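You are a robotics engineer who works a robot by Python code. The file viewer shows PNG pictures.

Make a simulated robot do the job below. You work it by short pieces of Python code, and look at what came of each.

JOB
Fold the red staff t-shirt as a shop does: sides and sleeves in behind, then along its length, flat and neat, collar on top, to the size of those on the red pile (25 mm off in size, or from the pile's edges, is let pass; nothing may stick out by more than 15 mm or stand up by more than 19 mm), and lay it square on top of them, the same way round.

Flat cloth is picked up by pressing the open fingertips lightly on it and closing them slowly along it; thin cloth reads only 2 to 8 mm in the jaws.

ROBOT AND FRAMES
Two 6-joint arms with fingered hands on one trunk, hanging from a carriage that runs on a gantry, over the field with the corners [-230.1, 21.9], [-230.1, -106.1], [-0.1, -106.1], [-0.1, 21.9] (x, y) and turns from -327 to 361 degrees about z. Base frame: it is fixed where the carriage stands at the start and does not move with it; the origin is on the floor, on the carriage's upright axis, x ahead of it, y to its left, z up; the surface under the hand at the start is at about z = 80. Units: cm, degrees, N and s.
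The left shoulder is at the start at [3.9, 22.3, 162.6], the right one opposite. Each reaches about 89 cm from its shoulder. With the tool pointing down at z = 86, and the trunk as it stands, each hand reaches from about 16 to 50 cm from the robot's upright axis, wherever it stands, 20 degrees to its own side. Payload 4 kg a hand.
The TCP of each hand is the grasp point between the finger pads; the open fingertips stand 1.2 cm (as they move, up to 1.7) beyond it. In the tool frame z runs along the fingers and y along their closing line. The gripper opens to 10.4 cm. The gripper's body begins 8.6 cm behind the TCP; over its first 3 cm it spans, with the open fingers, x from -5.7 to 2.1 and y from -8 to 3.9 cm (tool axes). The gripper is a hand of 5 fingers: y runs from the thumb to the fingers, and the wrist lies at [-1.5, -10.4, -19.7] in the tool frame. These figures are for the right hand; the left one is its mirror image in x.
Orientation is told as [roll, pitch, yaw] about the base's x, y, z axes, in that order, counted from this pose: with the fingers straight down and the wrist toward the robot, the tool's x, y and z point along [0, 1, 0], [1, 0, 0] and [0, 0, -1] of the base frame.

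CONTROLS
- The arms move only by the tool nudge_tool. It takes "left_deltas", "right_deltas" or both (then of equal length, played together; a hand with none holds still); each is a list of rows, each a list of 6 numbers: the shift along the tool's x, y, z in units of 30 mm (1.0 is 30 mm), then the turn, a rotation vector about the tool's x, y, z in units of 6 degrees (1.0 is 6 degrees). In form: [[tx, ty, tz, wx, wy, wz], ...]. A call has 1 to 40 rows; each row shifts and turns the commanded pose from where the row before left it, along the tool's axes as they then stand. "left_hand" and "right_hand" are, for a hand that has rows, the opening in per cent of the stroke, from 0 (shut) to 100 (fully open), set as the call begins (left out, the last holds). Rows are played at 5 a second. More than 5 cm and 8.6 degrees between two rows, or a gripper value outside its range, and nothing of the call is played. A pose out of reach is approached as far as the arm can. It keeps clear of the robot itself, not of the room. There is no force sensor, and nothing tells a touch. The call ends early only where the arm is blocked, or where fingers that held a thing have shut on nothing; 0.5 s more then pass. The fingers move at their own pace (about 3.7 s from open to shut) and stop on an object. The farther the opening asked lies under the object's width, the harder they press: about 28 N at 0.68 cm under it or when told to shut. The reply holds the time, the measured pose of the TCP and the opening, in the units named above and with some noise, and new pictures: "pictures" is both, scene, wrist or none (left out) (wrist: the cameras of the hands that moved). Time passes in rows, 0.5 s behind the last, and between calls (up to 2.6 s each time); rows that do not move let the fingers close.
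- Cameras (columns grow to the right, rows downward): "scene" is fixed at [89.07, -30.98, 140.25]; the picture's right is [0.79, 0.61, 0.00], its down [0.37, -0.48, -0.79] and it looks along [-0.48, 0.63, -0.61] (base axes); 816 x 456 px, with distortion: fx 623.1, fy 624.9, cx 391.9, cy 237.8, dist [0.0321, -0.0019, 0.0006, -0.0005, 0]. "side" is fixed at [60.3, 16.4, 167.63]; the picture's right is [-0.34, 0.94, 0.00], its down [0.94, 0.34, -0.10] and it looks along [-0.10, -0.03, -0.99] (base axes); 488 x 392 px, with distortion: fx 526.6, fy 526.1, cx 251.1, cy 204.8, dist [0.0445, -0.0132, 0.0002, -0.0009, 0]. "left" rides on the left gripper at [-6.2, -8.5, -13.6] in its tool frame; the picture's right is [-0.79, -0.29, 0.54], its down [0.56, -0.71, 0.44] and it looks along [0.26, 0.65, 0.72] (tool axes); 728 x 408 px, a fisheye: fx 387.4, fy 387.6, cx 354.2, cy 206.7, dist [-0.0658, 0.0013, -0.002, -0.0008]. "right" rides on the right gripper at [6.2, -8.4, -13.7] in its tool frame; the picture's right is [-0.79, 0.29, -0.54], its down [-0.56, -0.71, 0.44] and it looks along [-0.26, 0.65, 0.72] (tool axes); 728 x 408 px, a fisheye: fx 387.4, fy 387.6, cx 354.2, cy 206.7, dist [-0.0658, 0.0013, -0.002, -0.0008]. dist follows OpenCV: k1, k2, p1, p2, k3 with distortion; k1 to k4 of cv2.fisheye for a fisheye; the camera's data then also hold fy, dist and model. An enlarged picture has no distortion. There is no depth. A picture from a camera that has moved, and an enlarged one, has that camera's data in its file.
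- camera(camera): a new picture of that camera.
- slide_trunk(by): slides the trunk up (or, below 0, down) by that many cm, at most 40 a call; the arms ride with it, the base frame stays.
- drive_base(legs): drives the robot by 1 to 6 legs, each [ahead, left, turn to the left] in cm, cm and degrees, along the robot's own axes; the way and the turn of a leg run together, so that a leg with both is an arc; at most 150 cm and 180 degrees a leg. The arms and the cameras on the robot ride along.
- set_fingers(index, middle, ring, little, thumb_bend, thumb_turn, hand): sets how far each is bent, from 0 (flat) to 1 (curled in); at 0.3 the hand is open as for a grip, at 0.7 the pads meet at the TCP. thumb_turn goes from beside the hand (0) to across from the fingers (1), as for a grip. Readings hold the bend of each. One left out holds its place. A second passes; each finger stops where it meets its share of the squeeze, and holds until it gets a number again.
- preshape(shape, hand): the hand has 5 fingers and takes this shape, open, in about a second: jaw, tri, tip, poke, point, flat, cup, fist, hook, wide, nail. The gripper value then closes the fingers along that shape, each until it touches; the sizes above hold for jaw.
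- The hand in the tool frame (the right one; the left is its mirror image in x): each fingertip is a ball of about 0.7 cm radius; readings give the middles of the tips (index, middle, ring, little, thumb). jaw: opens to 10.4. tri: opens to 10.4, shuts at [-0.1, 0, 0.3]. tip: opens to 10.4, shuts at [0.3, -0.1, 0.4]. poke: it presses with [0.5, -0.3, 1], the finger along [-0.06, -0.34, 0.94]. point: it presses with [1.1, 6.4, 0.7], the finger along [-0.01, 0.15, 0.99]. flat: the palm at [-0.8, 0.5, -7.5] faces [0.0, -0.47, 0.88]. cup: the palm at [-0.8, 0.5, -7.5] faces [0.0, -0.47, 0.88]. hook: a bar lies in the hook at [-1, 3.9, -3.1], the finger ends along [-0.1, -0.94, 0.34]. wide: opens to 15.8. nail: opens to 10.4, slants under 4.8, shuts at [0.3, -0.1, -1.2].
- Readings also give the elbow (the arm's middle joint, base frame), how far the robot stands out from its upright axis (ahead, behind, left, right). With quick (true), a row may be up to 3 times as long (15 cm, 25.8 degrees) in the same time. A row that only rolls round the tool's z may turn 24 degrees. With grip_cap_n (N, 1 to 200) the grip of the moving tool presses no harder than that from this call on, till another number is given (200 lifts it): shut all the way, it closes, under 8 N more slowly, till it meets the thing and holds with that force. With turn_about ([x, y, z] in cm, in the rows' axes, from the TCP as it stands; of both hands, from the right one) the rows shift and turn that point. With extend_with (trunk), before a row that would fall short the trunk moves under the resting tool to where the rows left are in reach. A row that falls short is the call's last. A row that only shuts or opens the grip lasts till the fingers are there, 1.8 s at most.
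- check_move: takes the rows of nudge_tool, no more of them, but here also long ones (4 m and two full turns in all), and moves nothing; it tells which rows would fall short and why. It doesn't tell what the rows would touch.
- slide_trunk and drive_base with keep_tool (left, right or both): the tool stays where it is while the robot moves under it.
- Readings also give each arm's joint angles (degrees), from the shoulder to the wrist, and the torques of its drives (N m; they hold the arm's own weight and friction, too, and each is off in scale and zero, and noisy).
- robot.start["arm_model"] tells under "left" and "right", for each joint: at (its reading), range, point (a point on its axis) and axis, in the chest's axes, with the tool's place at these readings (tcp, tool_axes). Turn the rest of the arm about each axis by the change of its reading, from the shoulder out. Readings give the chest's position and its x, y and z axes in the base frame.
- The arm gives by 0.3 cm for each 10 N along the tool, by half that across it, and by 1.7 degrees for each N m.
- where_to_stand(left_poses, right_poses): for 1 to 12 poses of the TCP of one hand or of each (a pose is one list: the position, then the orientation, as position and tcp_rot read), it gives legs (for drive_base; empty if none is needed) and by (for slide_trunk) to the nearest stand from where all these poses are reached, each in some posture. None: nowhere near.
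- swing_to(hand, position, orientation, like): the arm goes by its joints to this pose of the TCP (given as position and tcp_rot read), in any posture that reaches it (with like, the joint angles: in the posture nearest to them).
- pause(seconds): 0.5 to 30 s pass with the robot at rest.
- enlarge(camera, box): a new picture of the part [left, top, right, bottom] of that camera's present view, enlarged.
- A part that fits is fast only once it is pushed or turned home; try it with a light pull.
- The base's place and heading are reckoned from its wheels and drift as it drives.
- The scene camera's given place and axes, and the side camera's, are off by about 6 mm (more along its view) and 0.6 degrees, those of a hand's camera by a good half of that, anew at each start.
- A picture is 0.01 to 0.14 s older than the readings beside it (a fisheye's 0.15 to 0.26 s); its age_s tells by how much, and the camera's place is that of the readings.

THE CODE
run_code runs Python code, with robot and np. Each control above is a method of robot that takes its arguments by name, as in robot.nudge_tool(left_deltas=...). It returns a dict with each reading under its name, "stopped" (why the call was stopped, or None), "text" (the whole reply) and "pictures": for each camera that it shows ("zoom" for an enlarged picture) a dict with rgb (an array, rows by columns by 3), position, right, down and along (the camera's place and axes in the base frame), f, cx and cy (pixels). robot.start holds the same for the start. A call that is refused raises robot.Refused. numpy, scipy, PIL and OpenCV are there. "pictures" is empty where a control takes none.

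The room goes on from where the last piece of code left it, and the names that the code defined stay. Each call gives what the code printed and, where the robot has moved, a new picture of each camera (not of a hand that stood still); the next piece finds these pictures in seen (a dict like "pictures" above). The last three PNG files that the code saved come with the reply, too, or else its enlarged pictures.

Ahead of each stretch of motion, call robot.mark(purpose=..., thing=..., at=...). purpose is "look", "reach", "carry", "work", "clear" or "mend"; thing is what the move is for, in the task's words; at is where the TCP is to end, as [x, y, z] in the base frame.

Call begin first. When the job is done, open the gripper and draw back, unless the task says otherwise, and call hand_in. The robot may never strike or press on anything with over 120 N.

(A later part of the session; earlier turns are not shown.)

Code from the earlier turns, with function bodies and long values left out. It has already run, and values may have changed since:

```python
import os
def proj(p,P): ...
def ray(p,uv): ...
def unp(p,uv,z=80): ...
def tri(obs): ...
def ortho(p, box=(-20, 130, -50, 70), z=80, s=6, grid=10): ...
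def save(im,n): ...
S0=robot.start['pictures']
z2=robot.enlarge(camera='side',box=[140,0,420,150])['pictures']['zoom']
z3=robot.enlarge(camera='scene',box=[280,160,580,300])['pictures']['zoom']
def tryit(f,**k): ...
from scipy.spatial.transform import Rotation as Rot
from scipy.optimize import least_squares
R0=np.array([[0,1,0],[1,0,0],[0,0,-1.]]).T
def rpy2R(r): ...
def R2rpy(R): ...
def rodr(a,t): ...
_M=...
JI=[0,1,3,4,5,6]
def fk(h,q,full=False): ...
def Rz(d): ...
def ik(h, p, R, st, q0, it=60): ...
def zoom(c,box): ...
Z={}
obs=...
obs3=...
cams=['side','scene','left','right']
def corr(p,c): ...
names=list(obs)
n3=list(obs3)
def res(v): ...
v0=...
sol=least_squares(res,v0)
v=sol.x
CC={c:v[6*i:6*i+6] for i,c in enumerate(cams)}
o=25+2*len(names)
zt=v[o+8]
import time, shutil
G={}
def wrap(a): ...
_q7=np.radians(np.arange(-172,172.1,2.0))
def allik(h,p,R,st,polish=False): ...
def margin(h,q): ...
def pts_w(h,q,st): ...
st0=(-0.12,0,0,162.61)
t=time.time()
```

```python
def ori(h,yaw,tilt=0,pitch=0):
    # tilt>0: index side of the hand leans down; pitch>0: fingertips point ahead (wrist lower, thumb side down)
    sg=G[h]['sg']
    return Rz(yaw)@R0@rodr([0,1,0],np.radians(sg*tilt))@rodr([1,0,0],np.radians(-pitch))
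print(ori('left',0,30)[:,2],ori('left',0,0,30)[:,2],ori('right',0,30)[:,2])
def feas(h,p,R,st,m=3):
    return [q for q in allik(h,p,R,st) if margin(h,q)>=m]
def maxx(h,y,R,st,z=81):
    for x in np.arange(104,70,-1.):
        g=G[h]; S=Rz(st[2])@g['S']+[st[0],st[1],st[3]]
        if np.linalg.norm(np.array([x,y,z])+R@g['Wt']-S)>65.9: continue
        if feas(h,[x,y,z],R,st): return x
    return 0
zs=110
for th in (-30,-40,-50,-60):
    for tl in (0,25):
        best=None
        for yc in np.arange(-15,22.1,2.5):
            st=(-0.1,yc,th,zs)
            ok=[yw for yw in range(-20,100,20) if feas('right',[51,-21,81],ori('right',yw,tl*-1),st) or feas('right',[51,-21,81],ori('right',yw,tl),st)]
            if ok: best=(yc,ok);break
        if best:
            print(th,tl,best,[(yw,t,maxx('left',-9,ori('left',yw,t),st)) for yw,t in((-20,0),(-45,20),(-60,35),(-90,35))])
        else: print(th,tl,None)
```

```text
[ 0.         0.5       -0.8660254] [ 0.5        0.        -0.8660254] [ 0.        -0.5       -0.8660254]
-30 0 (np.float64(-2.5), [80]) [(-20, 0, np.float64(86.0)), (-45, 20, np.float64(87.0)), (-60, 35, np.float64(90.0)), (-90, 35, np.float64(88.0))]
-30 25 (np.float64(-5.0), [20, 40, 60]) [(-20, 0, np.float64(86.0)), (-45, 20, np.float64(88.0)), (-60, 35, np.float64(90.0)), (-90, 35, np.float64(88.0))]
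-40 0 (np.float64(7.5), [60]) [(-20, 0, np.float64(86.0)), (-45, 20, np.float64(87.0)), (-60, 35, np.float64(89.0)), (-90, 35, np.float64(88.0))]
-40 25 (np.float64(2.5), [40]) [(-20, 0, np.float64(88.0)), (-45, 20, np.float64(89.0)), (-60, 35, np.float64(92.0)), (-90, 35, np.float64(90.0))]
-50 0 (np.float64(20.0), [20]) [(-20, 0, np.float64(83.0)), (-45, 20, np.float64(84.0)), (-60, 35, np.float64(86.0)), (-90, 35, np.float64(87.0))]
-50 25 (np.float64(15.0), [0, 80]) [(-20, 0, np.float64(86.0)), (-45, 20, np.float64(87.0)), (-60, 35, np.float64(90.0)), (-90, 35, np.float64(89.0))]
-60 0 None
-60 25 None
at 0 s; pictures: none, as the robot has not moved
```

```python
zs=110
def maxy_c(h,p,R,th,ys):
    for yc in ys:
        st=(-0.1,yc,th,zs); f=feas(h,p,R,st,2)
        if f: return yc,f
    return None,None
print('A: sleeve pinch, left hand')
for th in (0,10,20,30):
    for yw in (-30,-56,-80):
        yc,f=maxy_c('left',[53.2,-19,81.3],ori('left',yw),th,np.arange(0,-60,-1.))
        print(th,yw,yc,[ (q.round(0).tolist(),pts_w('left',q,(-0.1,yc,th,zs))[3].round(0).tolist()) for q in f] if f else None)
print('B')
for th in (30,40,50):
    for yw,pt in ((-56,30),(-56,55),(-80,55),(-30,55)):
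        yc,f=maxy_c('left',[53,-3,92],ori('left',yw,0,pt),th,np.arange(10,-60,-1.))
        if f:
            st=(-0.1,yc,th,zs)
            print(th,yw,pt,yc,[ (q.round(0).tolist(),pts_w('left',q,st)[3].round(0).tolist()) for q in f],[maxx('right',-9,ori('right',y,t),st) for y,t in((20,0),(55,30),(65,45))])
```

```text
A: sleeve pinch, left hand
0 -30 -29.0 [([26.0, 0.0, 0.0, 107.0, -162.0, 100.0, 159.0], [22.0, -6.0, 80.0])]
0 -56 -19.0 [([31.0, -12.0, 0.0, 95.0, -162.0, 102.0, 136.0], [24.0, -4.0, 83.0])]
0 -80 -11.0 [([38.0, -20.0, 0.0, 78.0, -161.0, 103.0, 117.0], [26.0, -0.0, 86.0])]
10 -30 -35.0 [([30.0, -4.0, 0.0, 99.0, -161.0, 99.0, 149.0], [20.0, -11.0, 82.0])]
10 -56 -25.0 [([34.0, -16.0, 0.0, 88.0, -161.0, 102.0, 128.0], [22.0, -8.0, 84.0])]
10 -80 -19.0 [([40.0, -21.0, 0.0, 73.0, -159.0, 105.0, 110.0], [25.0, -4.0, 87.0])]
20 -30 -40.0 [([35.0, -9.0, 0.0, 89.0, -162.0, 97.0, 140.0], [19.0, -15.0, 84.0])]
20 -56 -30.0 [([38.0, -20.0, 0.0, 79.0, -162.0, 101.0, 120.0], [21.0, -11.0, 86.0])]
20 -80 -28.0 [([45.0, -20.0, 0.0, 64.0, -156.0, 106.0, 102.0], [24.0, -8.0, 89.0])]
30 -30 -46.0 [([42.0, -13.0, 0.0, 74.0, -161.0, 93.0, 132.0], [18.0, -19.0, 87.0])]
30 -56 -38.0 [([45.0, -20.0, 0.0, 64.0, -158.0, 99.0, 113.0], [20.0, -14.0, 89.0])]
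30 -80 -36.0 [([54.0, -21.0, 0.0, 46.0, -154.0, 103.0, 93.0], [22.0, -11.0, 94.0])]
B
30 -56 30 -17.0 [([41.0, -20.0, 0.0, 76.0, -132.0, 92.0, 118.0], [18.0, 6.0, 87.0])] [np.float64(85.0), np.float64(88.0), np.float64(91.0)]
30 -56 55 -15.0 [([31.0, -21.0, 0.0, 72.0, -109.0, 80.0, 104.0], [15.0, 5.0, 84.0])] [np.float64(86.0), np.float64(89.0), np.float64(91.0)]
30 -80 55 -12.0 [([48.0, -21.0, 0.0, 42.0, -102.0, 95.0, 92.0], [21.0, 12.0, 91.0])] [np.float64(87.0), np.float64(90.0), np.float64(92.0)]
30 -30 55 -21.0 [([19.0, -20.0, 0.0, 92.0, -119.0, 62.0, 113.0], [10.0, -3.0, 80.0])] [np.float64(84.0), np.float64(86.0), np.float64(89.0)]
40 -56 30 -25.0 [([51.0, -20.0, 0.0, 55.0, -127.0, 92.0, 108.0], [17.0, 3.0, 92.0])] [np.float64(86.0), np.float64(89.0), np.float64(91.0)]
40 -56 55 -23.0 [([42.0, -21.0, 0.0, 52.0, -104.0, 83.0, 96.0], [15.0, 3.0, 88.0])] [np.float64(87.0), np.float64(90.0), np.float64(92.0)]
40 -30 55 -28.0 [([28.0, -20.0, 0.0, 77.0, -114.0, 66.0, 106.0], [10.0, -6.0, 83.0])] [np.float64(85.0), np.float64(87.0), np.float64(90.0)]
50 -56 55 -33.0 [([66.0, -21.0, 0.0, 31.0, 83.0, -88.0, -82.0], [14.0, -0.0, 100.0])] [np.float64(86.0), np.float64(89.0), np.float64(91.0)]
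50 -30 55 -36.0 [([42.0, -21.0, 0.0, 53.0, -106.0, 67.0, 96.0], [10.0, -8.0, 88.0])] [np.float64(84.0), np.float64(87.0), np.float64(89.0)]
at 0 s; pictures: none, as the robot has not moved
```

```python
from scipy.spatial.transform import Slerp
def track(h,poses,st,q0):
    qs=[];es=[];q=np.array(q0,float)
    for p,R in poses:
        q,e=ik(h,p,R,st,q); qs.append(q.copy()); es.append(e)
    return np.array(qs),np.array(es)
def report(h,poses,st,q0):
    qs,es=track(h,poses,st,q0)
    el=np.array([pts_w(h,q,st)[3] for q in qs])
    return dict(err=round(es.max(),2),marg=round(min(margin(h,q) for q in qs),1),jump=round(np.abs(np.diff(qs,axis=0)).max(),1),elz=round(el[:,2].min(),1),ely=round(el[:,1].max(),1),q0=qs[0].round(0).tolist(),q1=qs[-1].round(0).tolist())
def arc(h,p0,p1,H,y0,y1,pt1=0,n=25):
    out=[]
    for s in np.linspace(0,1,n):
        a=np.pi*s; u=(1-np.cos(a))/2
        p=np.array(p0)*(1-u)+np.array(p1)*u; p[2]+=H*np.sin(a)
        out.append((p,ori(h,y0+(y1-y0)*u,0,pt1*u)))
    return out
for zs in (145,135):
  for yc,th in ((0,0),(0,-15),(5,-20),(0,-25)):
    st=(-0.1,yc,th,zs)
    for nm,P in (('L',arc('left',[53.2,46,81.3],[53.2,8.5,83],13,56,100,20)),('R',arc('left',[53.2,-19,81.3],[53.2,18.5,83],13,-56,-100,20))):
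        for q in allik('left',*P[0],st):
            r=report('left',P,st,q)
            if r['err']<0.3: print(zs,yc,th,nm,r)
a=zoom('side',[0,0,110,90]); b=zoom('scene',[0,0,260,150]); c=zoom('right',[360,300,560,408])
```

```text
145 0 -25 R {'err': np.float64(0.02), 'marg': np.float64(6.1), 'jump': np.float64(19.4), 'elz': np.float64(111.2), 'ely': np.float64(34.4), 'q0': [24.0, -16.0, 0.0, 45.0, 4.0, -36.0, -31.0], 'q1': [28.0, 30.0, 0.0, 25.0, 84.0, -86.0, -123.0]}
135 0 -15 L {'err': np.float64(0.01), 'marg': np.float64(3.7), 'jump': np.float64(10.1), 'elz': np.float64(101.9), 'ely': np.float64(38.9), 'q0': [-5.0, 31.0, 0.0, 83.0, -5.0, -68.0, 78.0], 'q1': [41.0, -18.0, 0.0, 17.0, -53.0, -104.0, 140.0]}
135 5 -20 L {'err': np.float64(0.06), 'marg': np.float64(-8.3), 'jump': np.float64(19.3), 'elz': np.float64(101.5), 'ely': np.float64(43.6), 'q0': [-11.0, 32.0, 0.0, 90.0, -6.0, -73.0, 85.0], 'q1': [49.0, -18.0, 0.0, 2.0, -46.0, -102.0, 150.0]}
135 0 -25 R {'err': np.float64(0.0), 'marg': np.float64(1.9), 'jump': np.float64(9.0), 'elz': np.float64(101.7), 'ely': np.float64(40.4), 'q0': [18.0, -20.0, 0.0, 72.0, -2.0, -58.0, -30.0], 'q1': [6.0, 41.0, 0.0, 73.0, 98.0, -83.0, -94.0]}
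at 0 s; pictures: 033_zoom.png, 034_zoom.png, 035_zoom.png
```

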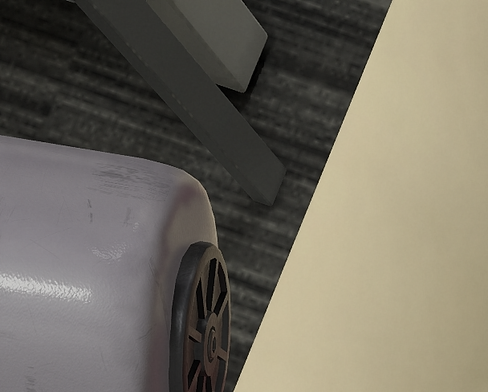

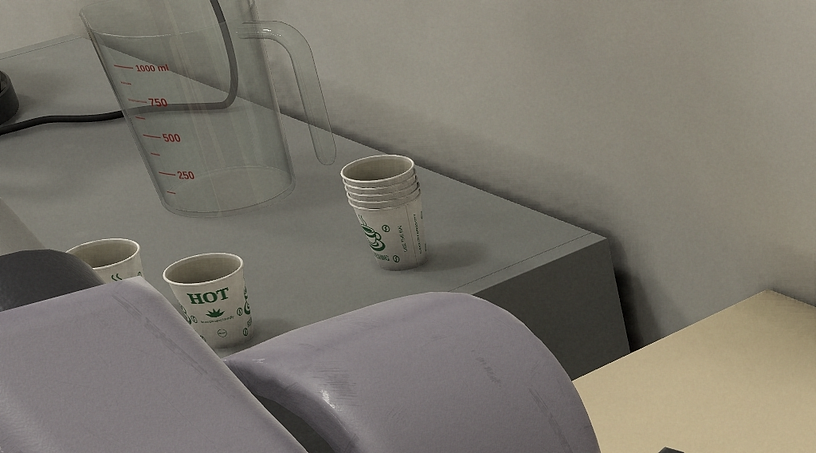

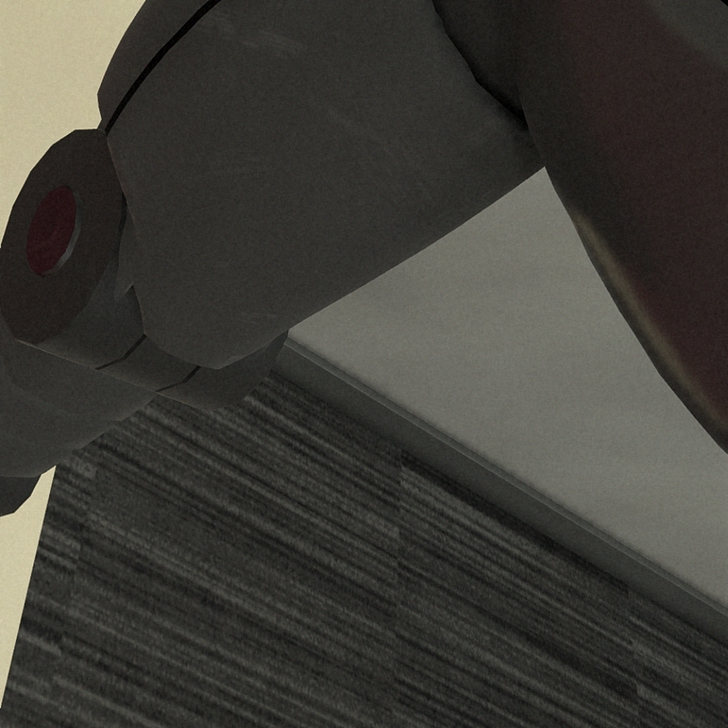

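```python
for zs in (138,133,129):
  for yc,th in ((0,-25),(-3,-20),(-3,-25),(-6,-15),(-6,-20),(-9,-15)):
    st=(-0.1,yc,th,zs); o=[]
    for nm,P in (('L',arc('left',[53.2,46,81.3],[53.2,9,83],13,56,92,15)),('R',arc('left',[53.2,-19,81.3],[53.2,18,83],13,-56,-92,15))):
        rs=[report('left',P,st,q) for q in allik('left',*P[0],st)]
        rs=[r for r in rs if r['err']<0.3]
        if rs:
            r=max(rs,key=lambda r:r['marg']); o.append((nm,float(r['marg']),float(r['elz']),float(r['ely']),r['q0'],r['q1']))
    if len(o)==2: print(zs,yc,th,*o,sep='\n   ')
pl=robot.where_to_stand(left_poses=[[53.2,46,81.3,0,0,56],[53.2,9,83,0,0,92]]); print(pl['text'])
```

```text
138
   0
   -25
   ('L', 5.6, 104.3, 44.9, [-20.0, 41.0, 0.0, 83.0, 1.0, -62.0, 96.0], [23.0, -10.0, 0.0, 47.0, -52.0, -103.0, 127.0])
   ('R', 3.2, 104.4, 39.3, [19.0, -19.0, 0.0, 66.0, -1.0, -52.0, -30.0], [2.0, 38.0, 0.0, 77.0, 92.0, -73.0, -87.0])
138
   -3
   -20
   ('L', 9.5, 104.5, 40.2, [-12.0, 38.0, 0.0, 77.0, 0.0, -59.0, 86.0], [24.0, -12.0, 0.0, 46.0, -55.0, -100.0, 125.0])
   ('R', 1.7, 105.4, 34.4, [19.0, -7.0, 0.0, 61.0, -161.0, 51.0, 136.0], [12.0, 34.0, 0.0, 43.0, -90.0, 81.0, 64.0])
138
   -3
   -25
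   ('L', 5.3, 104.3, 43.9, [-22.0, 44.0, 0.0, 80.0, 4.0, -57.0, 96.0], [20.0, -8.0, 0.0, 53.0, -51.0, -103.0, 124.0])
   ('R', 5.7, 104.3, 38.5, [16.0, -17.0, 0.0, 71.0, 3.0, -55.0, -32.0], [1.0, 42.0, 0.0, 74.0, 96.0, -74.0, -91.0])
138
   -6
   -15
   ('L', 9.9, 104.7, 35.4, [-3.0, 35.0, 0.0, 70.0, -1.0, -57.0, 77.0], [25.0, -13.0, 0.0, 43.0, -57.0, -97.0, 123.0])
   ('R', 2.7, 105.6, 30.8, [19.0, -8.0, 0.0, 60.0, -160.0, 52.0, 131.0], [21.0, 31.0, 0.0, 34.0, -97.0, 85.0, 59.0])
138
   -6
   -20
   ('L', 9.5, 104.5, 39.1, [-13.0, 41.0, 0.0, 74.0, 3.0, -56.0, 85.0], [21.0, -9.0, 0.0, 50.0, -54.0, -99.0, 122.0])
   ('R', 5.1, 105.3, 32.9, [16.0, -4.0, 0.0, 65.0, -158.0, 52.0, 135.0], [13.0, 36.0, 0.0, 39.0, -89.0, 83.0, 60.0])
138
   -9
   -15
   ('L', 12.6, 104.8, 34.1, [-2.0, 37.0, 0.0, 66.0, 2.0, -53.0, 75.0], [23.0, -10.0, 0.0, 48.0, -56.0, -96.0, 120.0])
   ('R', 6.0, 105.4, 29.2, [17.0, -5.0, 0.0, 63.0, -157.0, 54.0, 130.0], [23.0, 34.0, 0.0, 27.0, -97.0, 87.0, 54.0])
133
   -6
   -15
   ('L', 8.3, 100.2, 38.7, [-7.0, 41.0, 0.0, 82.0, 4.0, -65.0, 78.0], [23.0, -14.0, 0.0, 56.0, -60.0, -102.0, 114.0])
   ('R', 0.0, 101.1, 32.7, [18.0, -9.0, 0.0, 71.0, -164.0, 61.0, 135.0], [16.0, 35.0, 0.0, 48.0, -94.0, 87.0, 69.0])
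133
   -6
   -20
   ('L', 3.2, 100.0, 43.5, [-19.0, 49.0, 0.0, 85.0, 10.0, -62.0, 90.0], [20.0, -10.0, 0.0, 62.0, -56.0, -105.0, 113.0])
   ('R', 2.8, 100.6, 35.1, [16.0, -4.0, 0.0, 76.0, -161.0, 62.0, 139.0], [8.0, 40.0, 0.0, 52.0, -85.0, 83.0, 70.0])
133
   -9
   -15
   ('L', 7.8, 100.3, 37.5, [-8.0, 44.0, 0.0, 78.0, 8.0, -61.0, 78.0], [21.0, -11.0, 0.0, 60.0, -58.0, -102.0, 111.0])
   ('R', 3.6, 100.8, 31.1, [16.0, -6.0, 0.0, 74.0, -160.0, 63.0, 134.0], [17.0, 37.0, 0.0, 44.0, -93.0, 89.0, 65.0])
129
   -9
   -15
   ('L', 2.6, 97.0, 40.6, [-12.0, 50.0, 0.0, 86.0, 13.0, -66.0, 81.0], [21.0, -12.0, 0.0, 67.0, -61.0, -106.0, 105.0])
   ('R', 2.3, 97.1, 32.5, [17.0, -6.0, 0.0, 82.0, -162.0, 70.0, 137.0], [15.0, 40.0, 0.0, 53.0, -89.0, 90.0, 72.0])
legs: [[0.0, 0.0, -30.0]]
by: -30.0
at 0 s; pictures: scene, side
```

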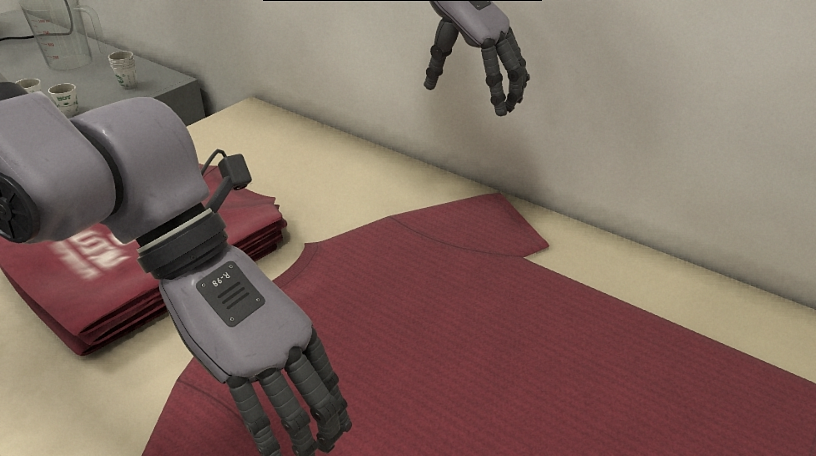

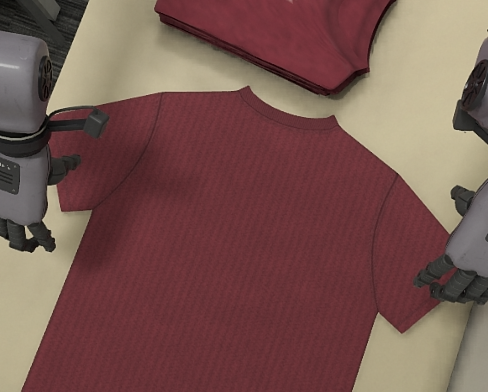

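```python
def cp(p,c): return corr(p,CC[c])
print('wall',unp(cp(S0['scene'],'scene'),[(255,98),(600,231),(812,311)]).round(1),unp(cp(Z['left_a'],'left'),[(57,343),(125,590),(400,52)]).round(1))
print('front edge',unp(cp(S0['side'],'side'),[(87,3),(62,72)]).round(1))
stA=(-0.1,-3,-25,137)
for q in allik('left',[50,37.2,104],R0,stA): print(q.round(0),pts_w('left',q,stA)[[3,5]].round(0))
qs=allik('right',[45,-25,140],R0,st0)
for q in qs: print('R',q.round(0),pts_w('right',q,st0)[[3,5]].round(0))
qr=min(qs,key=lambda q:abs(q[4]))
LAST={}
def upd(r,show=True):
    LAST.update({k:v for k,v in r.items() if k not in('pictures','text')})
    if show:
        print('t',r.get('time'),'stopped',r['stopped'],'base',r.get('robot x, y, heading'),'chest',r.get('chest position'))
        for h in('left','right'):
            if h+'_position' in r: print(' ',h,r[h+'_position'],r[h+'_tcp_rot'],'w',r[h+'_grip_width'],'q',r[h+'_joint angles'],'tq',r[h+'_joint torques'])
    return r
robot.mark(purpose='clear',thing='right hand, out of the way of the shirt',at=[45,-25,140])
r=upd(robot.swing_to(hand='right',position=[45,-25,140],orientation=[0,0,0],like=[float(x) for x in qr]))
```

```text
wall [[-12.   51.8  80. ]
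 [ 67.5  51.6  80. ]
 [ 97.1  51.8  80. ]] [[107.9  52.6  80. ]
 [ 74.8  52.7  80. ]
 [108.2  11.3  80. ]]
front edge [[ 28.1 -25.5  80. ]
 [ 41.  -25.   80. ]]
R [  24.   35.    0.  128. -144.  109. -158.] [[ 18. -42. 138.]
 [ 35. -27. 160.]]
R [-34. 142.   0. 139.  20. -36. 127.] [[ 22. -44. 183.]
 [ 35. -27. 160.]]
t 6.4 stopped None base [-0.14, -0.17, -0.1] chest [-0.12, -0.0, 162.61]
  left [49.94, 37.23, 104.07] [0.0, 0.0, 0.0] w 10.37 q [4.1, 13.9, 0.0, 80.8, 15.7, -48.2, -2.9] tq [10.16, 5.91, 0.3, 7.14, -0.83, 0.72, -0.07]
  right [44.98, -24.97, 139.98] [0.1, -0.1, 0.0] w 10.37 q [-34.3, 141.7, 0.0, 139.6, 19.5, -36.3, 127.3] tq [10.32, 7.75, 1.83, -1.95, -0.58, -0.29, 0.23]
at 6 s; pictures: scene, right, side
```

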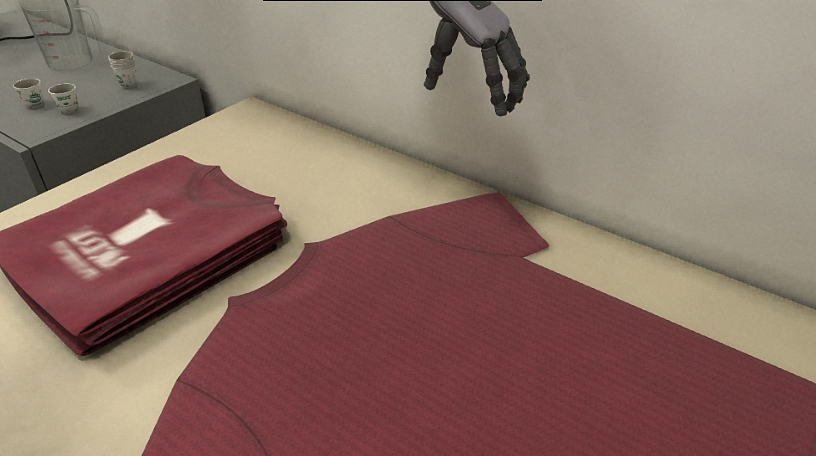

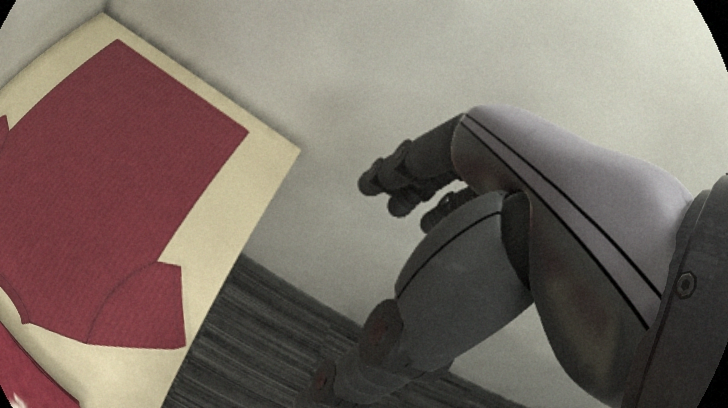

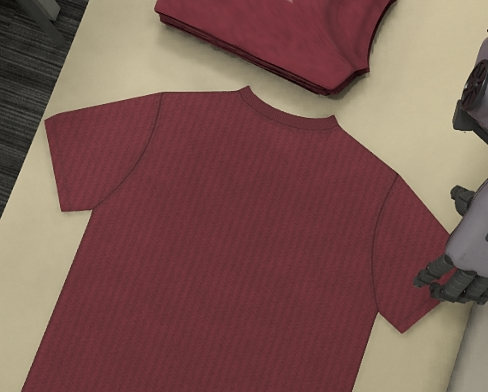

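```python
S1=dict(seen)
Z['pile_full']=zoom('scene',[0,140,320,370])
Z['pile_right']=zoom('right',[0,230,200,408])
Z['pile_side']=zoom('side',[140,0,420,150])
```

```text
at 6 s; pictures: 040_zoom.png, 041_zoom.png, 042_zoom.png
```

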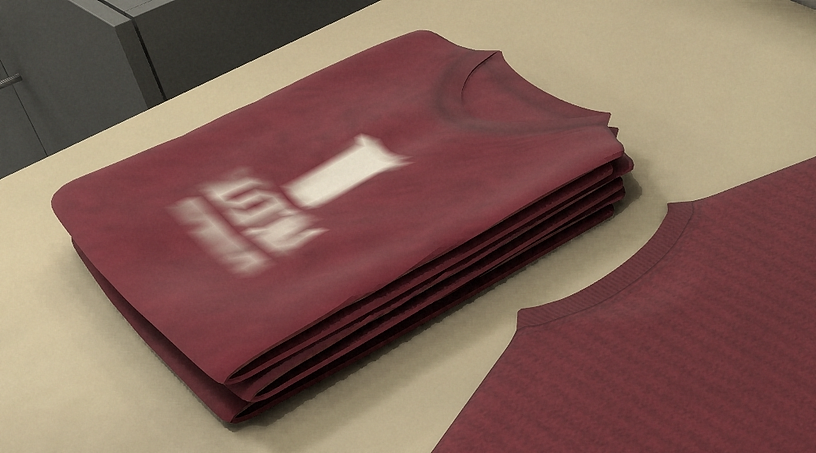

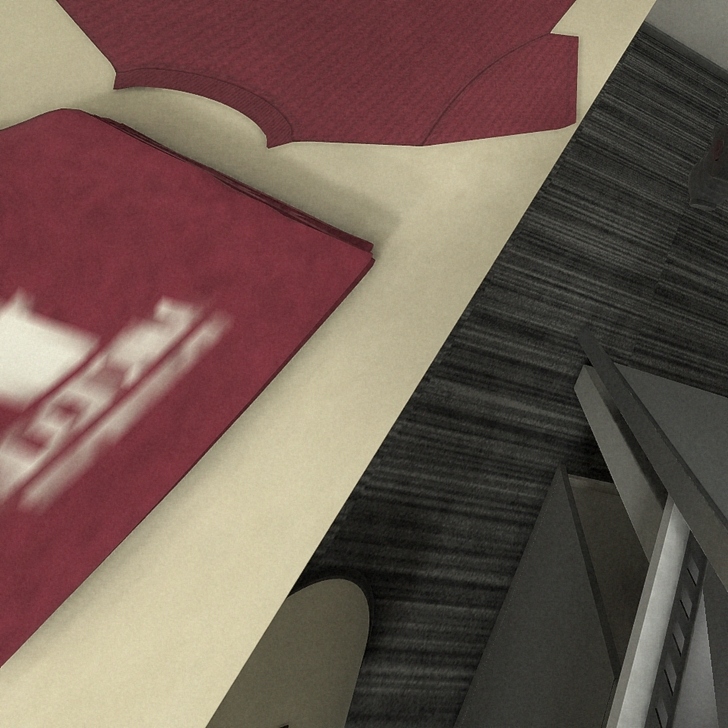

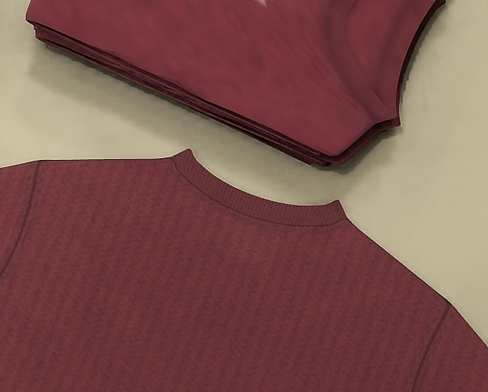

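```python
pr=cp(Z['pile_right'],'right'); pf=cp(Z['pile_full'],'scene'); ps=cp(Z['pile_side'],'side')
print('post foot',unp(pr,[(585,330),(575,385),(583,366),(560,467)],0).round(1))
for uv in [(728,540),(680,480),(668,495),(610,728),(690,535)]:
    d=ray(pr,uv)[0]; o=pr['position']; t=(-66-o[1])/d[1]; print(uv,(o+t*d).round(1))
print('round thing',[unp(pr,[(345,580),(372,620),(350,720)],z).round(0).tolist() for z in (45,)])
print('br',tri([(pr,(372,260)),(pf,(224,381)),(ps,(27,21))]))
print('sh',tri([(pr,(78,110)),(pf,(624,150)),(ps,(329,156))]))
print('print',tri([(pr,(190,298)),(pf,(328,229))]), tri([(pr,(232,320)),(pf,(276,264))]))
for z in (84,85):
    print(z,unp(pf,[(52,200),(60,188),(420,30),(438,35),(500,51),(610,113),(624,150),(224,381),(130,290),(250,98)],z)[:,:2].round(1).tolist())
print('bottom edge',unp(pr,[(372,262),(0,668)],84.3).round(1))
print('tipR',unp(cp(S1['side'],'side'),[(45,120),(62,211)]).round(1),unp(pr,[(576,124),(579,38),(268,148),(114,89)]).round(1))
a=zoom('right',[120,280,330,408])
save(np.hstack([ortho(pf,box=(-10,45,-25,35),z=84.6,s=10,grid=5),ortho(pr,box=(-10,45,-25,35),z=84.6,s=10,grid=5)]),'a.png'); save(a['rgb'],'b.png')
```

```text
post foot [[ 14.7 -66.4   0. ]
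 [  3.7 -70.3   0. ]
 [  7.6 -70.3   0. ]
 [-10.5 -75.4   0. ]]
(728, 540) [ 14.6 -66.   90.6]
(680, 480) [ 13.9 -66.   76.3]
(668, 495) [ 11.7 -66.   74.1]
(610, 728) [ -4.8 -66.   74.9]
(690, 535) [ 11.5 -66.   82.3]
round thing [[[-10.0, -34.0, 45.0], [-13.0, -40.0, 45.0], [-20.0, -44.0, 45.0]]]
br (array([ 26.92853644, -12.34565487,  84.37781143]), [0.2919424215269702, 0.08262384634563665, 0.31273852331368274])
sh (array([30.38001398, 18.73956683, 85.55655868]), [0.10247364835106303, 0.11900759758657893, 0.08752161718680918])
print (array([20.78186589, -0.87397689, 85.61991276]), [0.5429906346180116, 0.5429906346180078]) (array([19.9305145 , -4.79738472, 84.64181121]), [0.6461357951403254, 0.6461357951403325])
84 [[-0.4, -9.7], [-1.3, -8.6], [1.1, 22.3], [3.1, 22.7], [9.6, 24.2], [24.2, 23.2], [28.8, 20.3], [26.5, -12.1], [13.7, -11.3], [-1.1, 6.8]]
85 [[1.2, -10.1], [0.3, -9.0], [2.7, 21.3], [4.6, 21.7], [11.0, 23.2], [25.4, 22.3], [29.8, 19.4], [27.6, -12.5], [15.1, -11.7], [0.6, 6.1]]
bottom edge [[ 26.5 -12.4  84.3]
 [  2.   -9.9  84.3]]
tipR [[ 49.7 -24.6  80. ]
 [ 63.2 -16.2  80. ]] [[ 49.5 -24.5  80. ]
 [ 63.1 -16.1  80. ]
 [ 32.3   6.2  80. ]
 [ 32.4  21.7  80. ]]
at 6 s; pictures: a.png, b.png
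```

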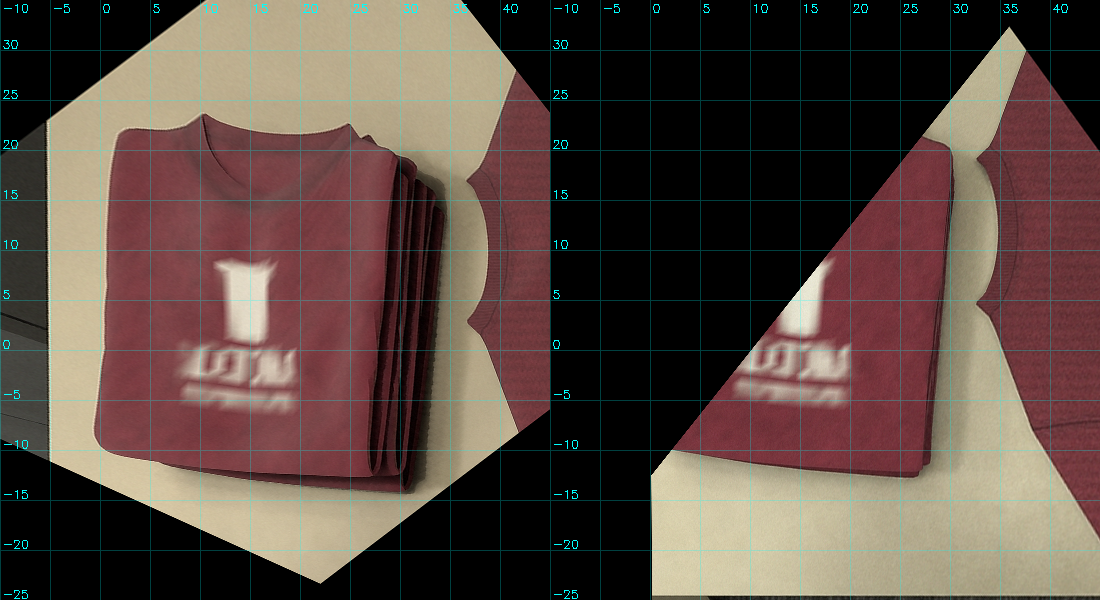

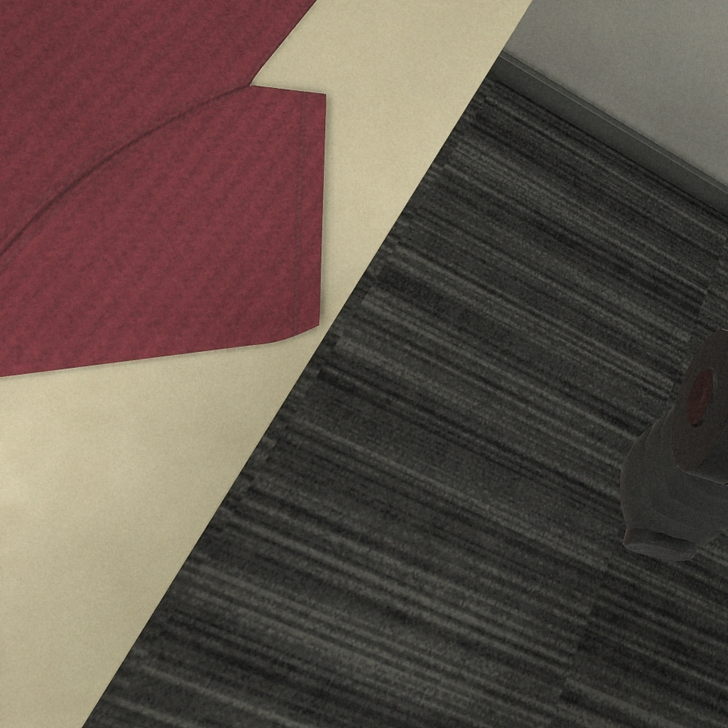

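```python
print(LAST['stands out'],LAST['right_elbow'])
qR=LAST['right_joint angles']
for yc,th in ((0,-25),(-1,-26),(0,-28),(-3,-25),(2,-30),(0,-45),(0,-62),(21.9,-62)):
    st=(-0.1,yc,th,137); P=pts_w('right',qR,st)
    o=[]
    if th>-40:
      for nm,Pp in (('L',arc('left',[53.2,46,81.3],[53.2,9,83],13,56,92,15)),('R',arc('left',[53.2,-19,81.3],[53.2,18,83],13,-56,-92,15))):
        rs=[report('left',Pp,st,q) for q in allik('left',*Pp[0],st)]
        rs=[r for r in rs if r['err']<0.3]
        if rs: r=max(rs,key=lambda r:r['marg']); o.append((nm,float(r['marg']),float(r['ely'])))
    print(yc,th,'elbow',P[3].round(0),'wrist',P[5].round(0),'tcp',P[7].round(0),o)
```

```text
[58.0, 9.0, 44.0, 51.0] [21.6, -43.6, 183.2]
0 -25 elbow [  1. -49. 158.] wrist [ 20. -39. 134.] tcp [ 30. -42. 114.] [('L', 4.6, 45.7), ('R', 2.7, 40.0)]
-1 -26 elbow [  0. -50. 158.] wrist [ 19. -40. 134.] tcp [ 29. -43. 114.] [('L', 3.5, 46.1), ('R', 4.4, 40.4)]
0 -28 elbow [ -1. -49. 158.] wrist [ 18. -40. 134.] tcp [ 28. -43. 114.] [('L', 1.8, 47.8), ('R', 5.3, 41.9)]
-3 -25 elbow [  1. -52. 158.] wrist [ 20. -42. 134.] tcp [ 30. -45. 114.] [('L', 4.1, 44.8), ('R', 5.3, 39.2)]
2 -30 elbow [ -3. -47. 158.] wrist [ 17. -38. 134.] tcp [ 26. -42. 114.] [('L', 0.3, 49.5), ('R', 5.5, 43.6)]
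0 -45 elbow [-16. -46. 158.] wrist [  6. -43. 134.] tcp [ 14. -49. 114.] []
0 -62 elbow [-28. -40. 158.] wrist [ -7. -43. 134.] tcp [ -1. -51. 114.] []
21.9 -62 elbow [-28. -18. 158.] wrist [ -7. -21. 134.] tcp [ -1. -30. 114.] []
at 6 s; pictures: none, as the robot has not moved
```

```python
robot.mark(purpose='reach',thing='right sleeve of the red t-shirt',at=[53.2,-19,81.5])
r=upd(robot.drive_base(legs=[[0,-1,-26]]))
r=upd(robot.slide_trunk(by=-25,keep_tool='left'))
print(r['stands out'])
```

```text
t 8.3 stopped None base [-0.54, -1.32, -26.1] chest [-0.39, -0.96, 162.61]
  left [60.96, 10.39, 104.07] [0.0, 0.0, -26.2] w 10.37 q [4.1, 13.9, 0.0, 80.8, 15.7, -48.2, -2.9] tq [10.01, 5.87, 0.26, 7.28, -0.82, 0.79, -0.07]
  right [29.09, -43.28, 139.99] [0.1, -0.1, -26.2] w 10.37 q [-34.2, 141.6, 0.0, 139.5, 19.5, -36.2, 127.2] tq [10.67, 8.53, 1.81, -2.1, -0.46, -0.2, 0.25]
t 12.6 stopped None base [-0.54, -1.32, -26.1] chest [-0.39, -0.97, 137.62]
  left [60.95, 10.37, 104.14] [0.0, -0.1, -26.2] w 10.37 q [9.3, 27.3, 0.0, 118.2, 24.0, -87.7, 12.5] tq [10.47, 7.01, 0.29, 5.61, -1.04, 0.81, -0.1]
  right [29.06, -43.28, 115.05] [0.1, -0.1, -26.2] w 10.37 q [-34.1, 141.6, 0.0, 139.6, 19.7, -36.2, 127.1] tq [10.2, 8.48, 1.75, -2.08, -0.63, -0.33, 0.27]
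[58.0, 9.0, 45.0, 52.0]
at 13 s; pictures: scene, right, left, side
```

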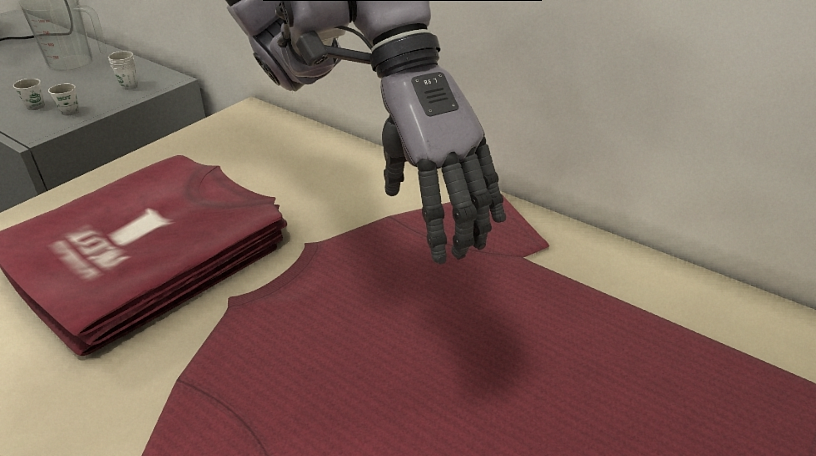

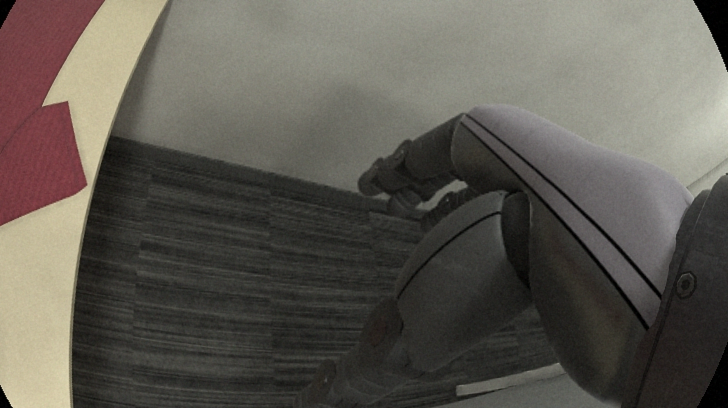

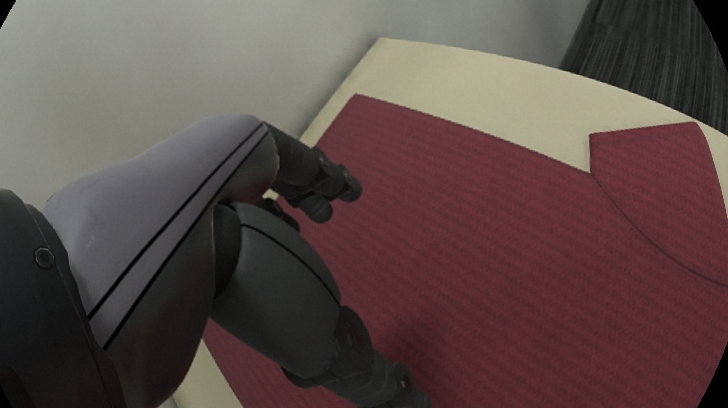

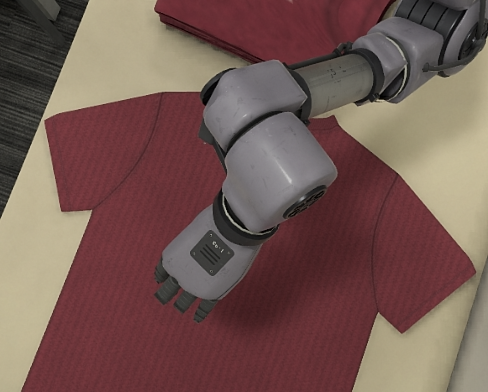

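```python
L=seen['left']
print('cuff, tip, armpit, hemR',unp(L,[(590,134),(696,122),(591,173),(356,94)]).round(1))
CMD={}
def meas(h): return np.array(LAST[h+'_position'],float),rpy2R(LAST[h+'_tcp_rot'])
def sync(h): CMD[h]=meas(h)
def stand(): 
    c=LAST['chest position']; a=LAST['chest axes'][0]
    return (c[0],c[1],LAST['robot x, y, heading'][2],c[2])
def rows_of(start,poses):
    p,R=start; out=[]
    for p2,R2 in poses:
        out.append([float(x) for x in np.r_[R.T@(np.asarray(p2)-p)/3,np.degrees(Rot.from_matrix(R.T@R2).as_rotvec())/6]]); p,R=np.asarray(p2,float),R2
    return out
from scipy.interpolate import PchipInterpolator
def path(start,wps,v=3.0,w=7.0,n=None):
    # smooth path through waypoints [(p,R)], top speed v cm/row, w deg/row, eased ends
    P=np.array([start[0]]+[np.asarray(a[0],float) for a in wps]); Rs=Rot.from_matrix([start[1]]+[a[1] for a in wps])
    d=np.maximum(np.linalg.norm(np.diff(P,axis=0),axis=1)/v,np.degrees((Rs[:-1].inv()*Rs[1:]).magnitude())/w)+1e-4
    T=np.r_[0,np.cumsum(d)]
    f=PchipInterpolator(T,P) if len(T)>2 else (lambda t:P[0]+(P[1]-P[0])*t/T[1]); sl=Slerp(T,Rs)
    if n is None: n=int(np.ceil(T[-1]*1.08))+2
    vv=np.minimum(1,np.minimum((np.arange(n)+1)/3,(n-np.arange(n))/3)); s=np.minimum(np.cumsum(vv)/vv.sum()*T[-1],T[-1])
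    return [(f(t),sl(t).as_matrix()) for t in s]
def play(L=None,R=None,lh=None,rh=None,check=True,dry=False,show=True,**kw):
    a={}
    for h,P,g in(('left',L,lh),('right',R,rh)):
        if P is not None:
            a[h+'_deltas']=rows_of(CMD[h],P)
            if check: print(h,len(P),{k:(float(v) if np.isscalar(v) else v) for k,v in report(h,P,stand(),LAST[h+'_joint angles']).items()})
    if dry: print(robot.check_move(**a)['text']); return
    if lh is not None: a['left_hand']=lh
    if rh is not None: a['right_hand']=rh
    r=upd(robot.nudge_tool(**a,**kw),show)
    for h,P in(('left',L),('right',R)):
        if P is not None:
            if r['stopped']: sync(h); print(r['text'])
            else: CMD[h]=(np.asarray(P[-1][0],float),P[-1][1])
    return r
def tips(h):
    p,R=meas(h); return p+np.array(LAST[h+'_fingertips'])@R.T
sync('left'); sync('right')
tipR=np.array([49.6,-24.55]); cufR=np.array([63.2,-16.2]); e=(cufR-tipR)/np.linalg.norm(cufR-tipR); nR=np.array([e[1],-e[0]])
print('outward',nR,np.degrees(np.arctan2(nR[1],nR[0])))
cR=tipR+e*5.0-nR*3.6; print(cR)
P=path(CMD['left'],[([*(cR+[1.5,5]),89],ori('left',-52)),([*cR,84.0],ori('left',-58))],v=3.5)
play(L=P,dry=True)
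```

```text
cuff, tip, armpit, hemR [[ 63.  -16.   80. ]
 [ 49.7 -24.1  80. ]
 [ 60.9 -11.1  80. ]
 [102.3 -10.7  80. ]]
outward [ 0.52322312 -0.85219573] -58.45129882045654
[ 51.97737545 -18.86597977]
left 14 {'err': 0.02, 'marg': 4.0, 'jump': 6.6, 'elz': 104.6, 'ely': 26.5, 'q0': [10.0, 25.0, 0.0, 118.0, 22.0, -88.0, 10.0], 'q1': [15.0, -19.0, 0.0, 77.0, 0.0, -61.0, -32.0]}
left hand would fall short: row 9, 10, 11, 12, 13, 14 (row 9: the arm would meet the robot's body; short by 1.4 cm and 1.0 degrees; another posture of the arm reaches the last pose; with extend_with the robot looks for a place from which the rows are in reach)
left fingertips at the last pose, as now bent (base frame): [[54.1, -24.3, 83.6], [56.0, -23.3, 83.5], [57.7, -22.2, 83.9], [59.6, -20.6, 85.7], [48.9, -13.8, 83.7]]
at 13 s; pictures: scene, side
```

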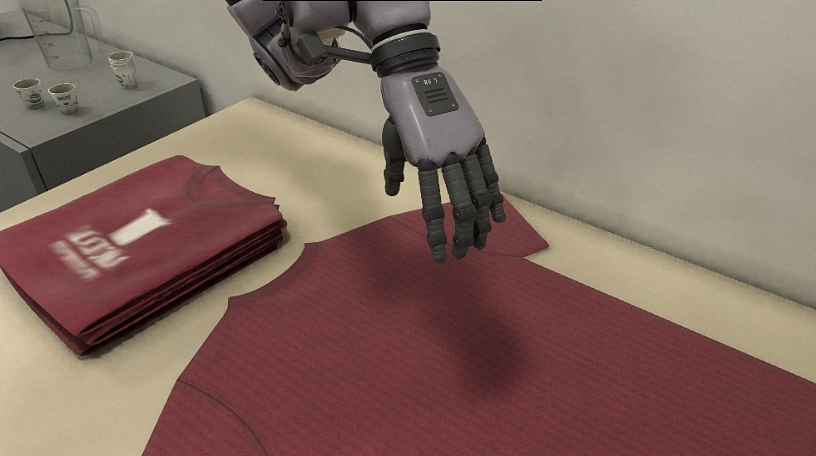

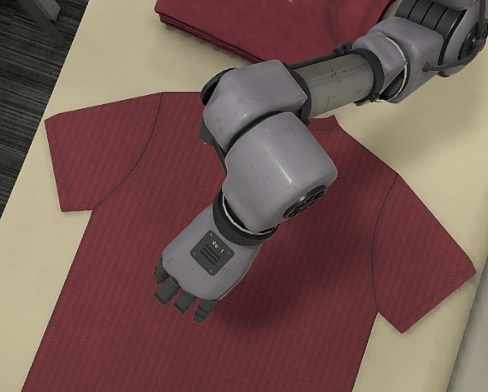

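```python
qs,es=track('left',P,stand(),LAST['left_joint angles']); print(qs[6:10].round(0))
tipL=unp(cp(seen['side'],'side'),[(475,270)],80.2)[0,:2]; cufL=np.array([63.0,43.2]); print('tipL',tipL, 'wall',unp(cp(seen['side'],'side'),[(472,305),(446,388)]).round(1))
e=(cufL-tipL)/np.linalg.norm(cufL-tipL); nL=np.array([-e[1],e[0]]); print(nL,np.degrees(np.arctan2(nL[1],nL[0])))
cL=tipL+e*7.0-nL*3.6; print(cL)
P1=path(CMD['left'],[([*(cL+[1,-6]),91],ori('left',45)),([*cL,84.0],ori('left',58))],v=3.5)
P2=arc('left',[*cL,81.5],[cL[0],9,83],13,58,88,10,n=18)
play(L=P1+P2,dry=True)
for q in track('left',P1+P2,stand(),LAST['left_joint angles'])[0][::3]: print(q.round(0),pts_w('left',q,stand())[[3,4,5]].round(0).tolist())
```

```text
[[ 12.  -6.   0. 106.   4. -82. -16.]
 [ 12. -10.   0. 102.   2. -79. -20.]
 [ 12. -13.   0.  98.   1. -76. -23.]
 [ 12. -15.   0.  94.   0. -72. -25.]]
tipL [49.19739729 51.17357557] wall [[54.7 52.5 80. ]
 [68.7 52.4 80. ]]
[0.50021826 0.86589935] 59.98555887975486
[53.45790702 44.55481007]
left 34 {'err': 0.01, 'marg': 4.1, 'jump': 11.3, 'elz': 104.0, 'ely': 47.6, 'q0': [8.0, 29.0, 0.0, 119.0, 24.0, -87.0, 15.0], 'q1': [18.0, -8.0, 0.0, 59.0, -49.0, -101.0, 119.0]}
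every row is in reach
left fingertips at the last pose, as now bent (base frame): [[54.7, 14.7, 83.7], [52.6, 14.9, 83.6], [50.5, 14.9, 84.0], [48.1, 14.3, 85.7], [53.2, 3.2, 81.7]]
[  8.  29.   0. 119.  24. -87.  15.] [[27.0, 29.0, 108.0], [35.0, 24.0, 111.0], [52.0, 17.0, 124.0]]
[ -7.  44.   0. 123.  22. -79.  41.] [[24.0, 39.0, 113.0], [32.0, 33.0, 114.0], [49.0, 21.0, 122.0]]
[-25.  60.   0. 122.  16. -70.  75.] [[22.0, 46.0, 121.0], [30.0, 40.0, 118.0], [46.0, 26.0, 119.0]]
[-34.  63.   0. 115.  12. -69.  96.] [[21.0, 48.0, 123.0], [28.0, 42.0, 118.0], [46.0, 30.0, 114.0]]
[-31.  55.   0. 103.  10. -70. 101.] [[19.0, 46.0, 119.0], [27.0, 43.0, 113.0], [46.0, 34.0, 109.0]]
[-25.  47.   0.  90.   6. -67. 101.] [[18.0, 43.0, 115.0], [26.0, 41.0, 109.0], [47.0, 36.0, 104.0]]
[-26.  49.   0.  95.   8. -72. 104.] [[18.0, 44.0, 116.0], [26.0, 41.0, 110.0], [47.0, 35.0, 106.0]]
[-21.  46.   0. 108.   5. -92. 105.] [[19.0, 42.0, 114.0], [28.0, 38.0, 111.0], [47.0, 28.0, 112.0]]
[  -3.   23.    0.  107.  -19. -109.   92.] [[20.0, 29.0, 106.0], [29.0, 24.0, 105.0], [48.0, 18.0, 114.0]]
[   8.    3.    0.   95.  -42. -111.   92.] [[21.0, 16.0, 104.0], [30.0, 11.0, 103.0], [50.0, 6.0, 112.0]]
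[  15.   -6.    0.   77.  -50. -108.  105.] [[22.0, 9.0, 105.0], [30.0, 4.0, 103.0], [51.0, -2.0, 108.0]]
[  18.   -8.    0.   59.  -49. -101.  119.] [[23.0, 7.0, 106.0], [31.0, 2.0, 101.0], [51.0, -5.0, 101.0]]
at 13 s; pictures: scene, side
```

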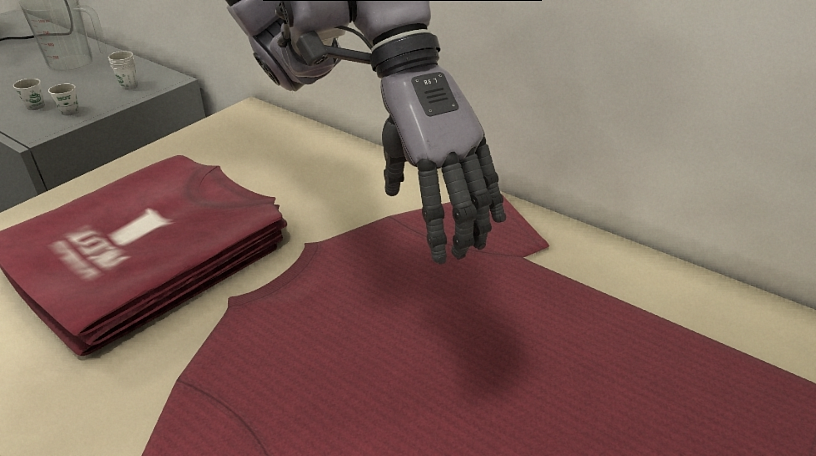

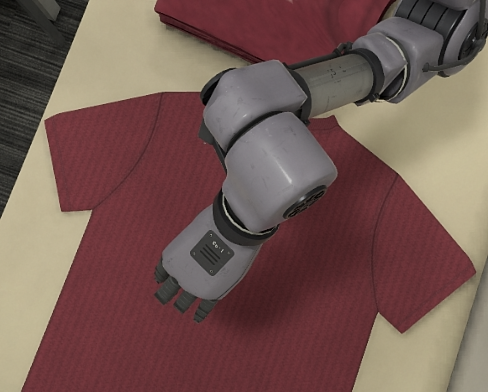

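```python
cL=np.array([54.9,43.5])
P1=path(CMD['left'],[([60,24,91],ori('left',15)),([57,36,85.5],ori('left',52)),([*cL,83.5],ori('left',70))],v=3.5,w=7.5)
for q in track('left',P1,stand(),LAST['left_joint angles'])[0][::2]: print(q.round(0),pts_w('left',q,stand())[[3,4,5]].round(0).tolist())
qs,es=track('left',P1,stand(),LAST['left_joint angles'])
ey=max(pts_w('left',q,stand())[3][1] for q in qs); print(ey,es.max())
if ey<43.5 and es.max()<0.1:
    robot.mark(purpose='reach',thing='left sleeve of the red t-shirt',at=[54.9,43.5,81.6])
    r=play(L=P1,lh=44)
    print(r['left_fingertips'],r['left_bend'],r['stands out'],r['left_elbow'])
```

```text
[  8.  28.   0. 118.  23. -86.  14.] [[26.0, 28.0, 108.0], [35.0, 23.0, 111.0], [52.0, 17.0, 123.0]]
[  1.  29.   0. 115.  16. -79.  25.] [[24.0, 31.0, 108.0], [32.0, 26.0, 109.0], [51.0, 19.0, 119.0]]
[ -5.  30.   0. 110.   8. -73.  38.] [[21.0, 33.0, 108.0], [30.0, 28.0, 107.0], [50.0, 21.0, 114.0]]
[ -8.  31.   0. 104.   2. -70.  52.] [[20.0, 34.0, 108.0], [29.0, 30.0, 106.0], [50.0, 23.0, 111.0]]
[-10.  32.   0.  99.  -2. -71.  66.] [[19.0, 35.0, 108.0], [29.0, 31.0, 106.0], [49.0, 25.0, 108.0]]
[-12.  34.   0.  95.  -3. -73.  79.] [[19.0, 36.0, 109.0], [28.0, 33.0, 105.0], [49.0, 27.0, 106.0]]
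[-13.  37.   0.  90.  -1. -75.  92.] [[19.0, 37.0, 110.0], [28.0, 35.0, 106.0], [50.0, 30.0, 105.0]]
[-14.  40.   0.  85.   3. -76. 101.] [[20.0, 39.0, 111.0], [28.0, 37.0, 106.0], [50.0, 33.0, 103.0]]
38.97223013390246 0.019034510506808735
left 16 {'err': 0.02, 'marg': 26.3, 'jump': 7.1, 'elz': 107.7, 'ely': 39.0, 'q0': [8.0, 28.0, 0.0, 118.0, 23.0, -86.0, 14.0], 'q1': [-14.0, 41.0, 0.0, 84.0, 4.0, -76.0, 103.0]}
t 16.2 stopped None base [-0.54, -1.32, -26.1] chest [-0.4, -0.96, 137.62]
  left [54.83, 43.57, 83.49] [0.1, 0.2, 70.0] w 4.61 q [-14.6, 41.0, 0.0, 84.3, 4.1, -76.4, 103.2] tq [4.96, 12.7, 0.31, 4.17, -1.55, -0.22, -0.09]
  right [29.05, -43.28, 115.0] [0.1, -0.1, -26.2] w 10.37 q [-34.2, 141.6, 0.0, 139.5, 19.6, -36.2, 127.2] tq [10.21, 8.71, 1.63, -1.92, -0.52, -0.28, 0.24]
[[-0.84, 3.01, 0.41], [1.03, 2.92, 0.4], [2.97, 3.14, -0.02], [5.01, 3.07, -1.19], [-0.05, -3.01, 0.27]] [0.52, 0.53, 0.52, 0.52, 0.52, 1.0] [53.0, 9.0, 71.0, 52.0] [19.7, 39.1, 111.7]
at 16 s; pictures: scene, left, side
```

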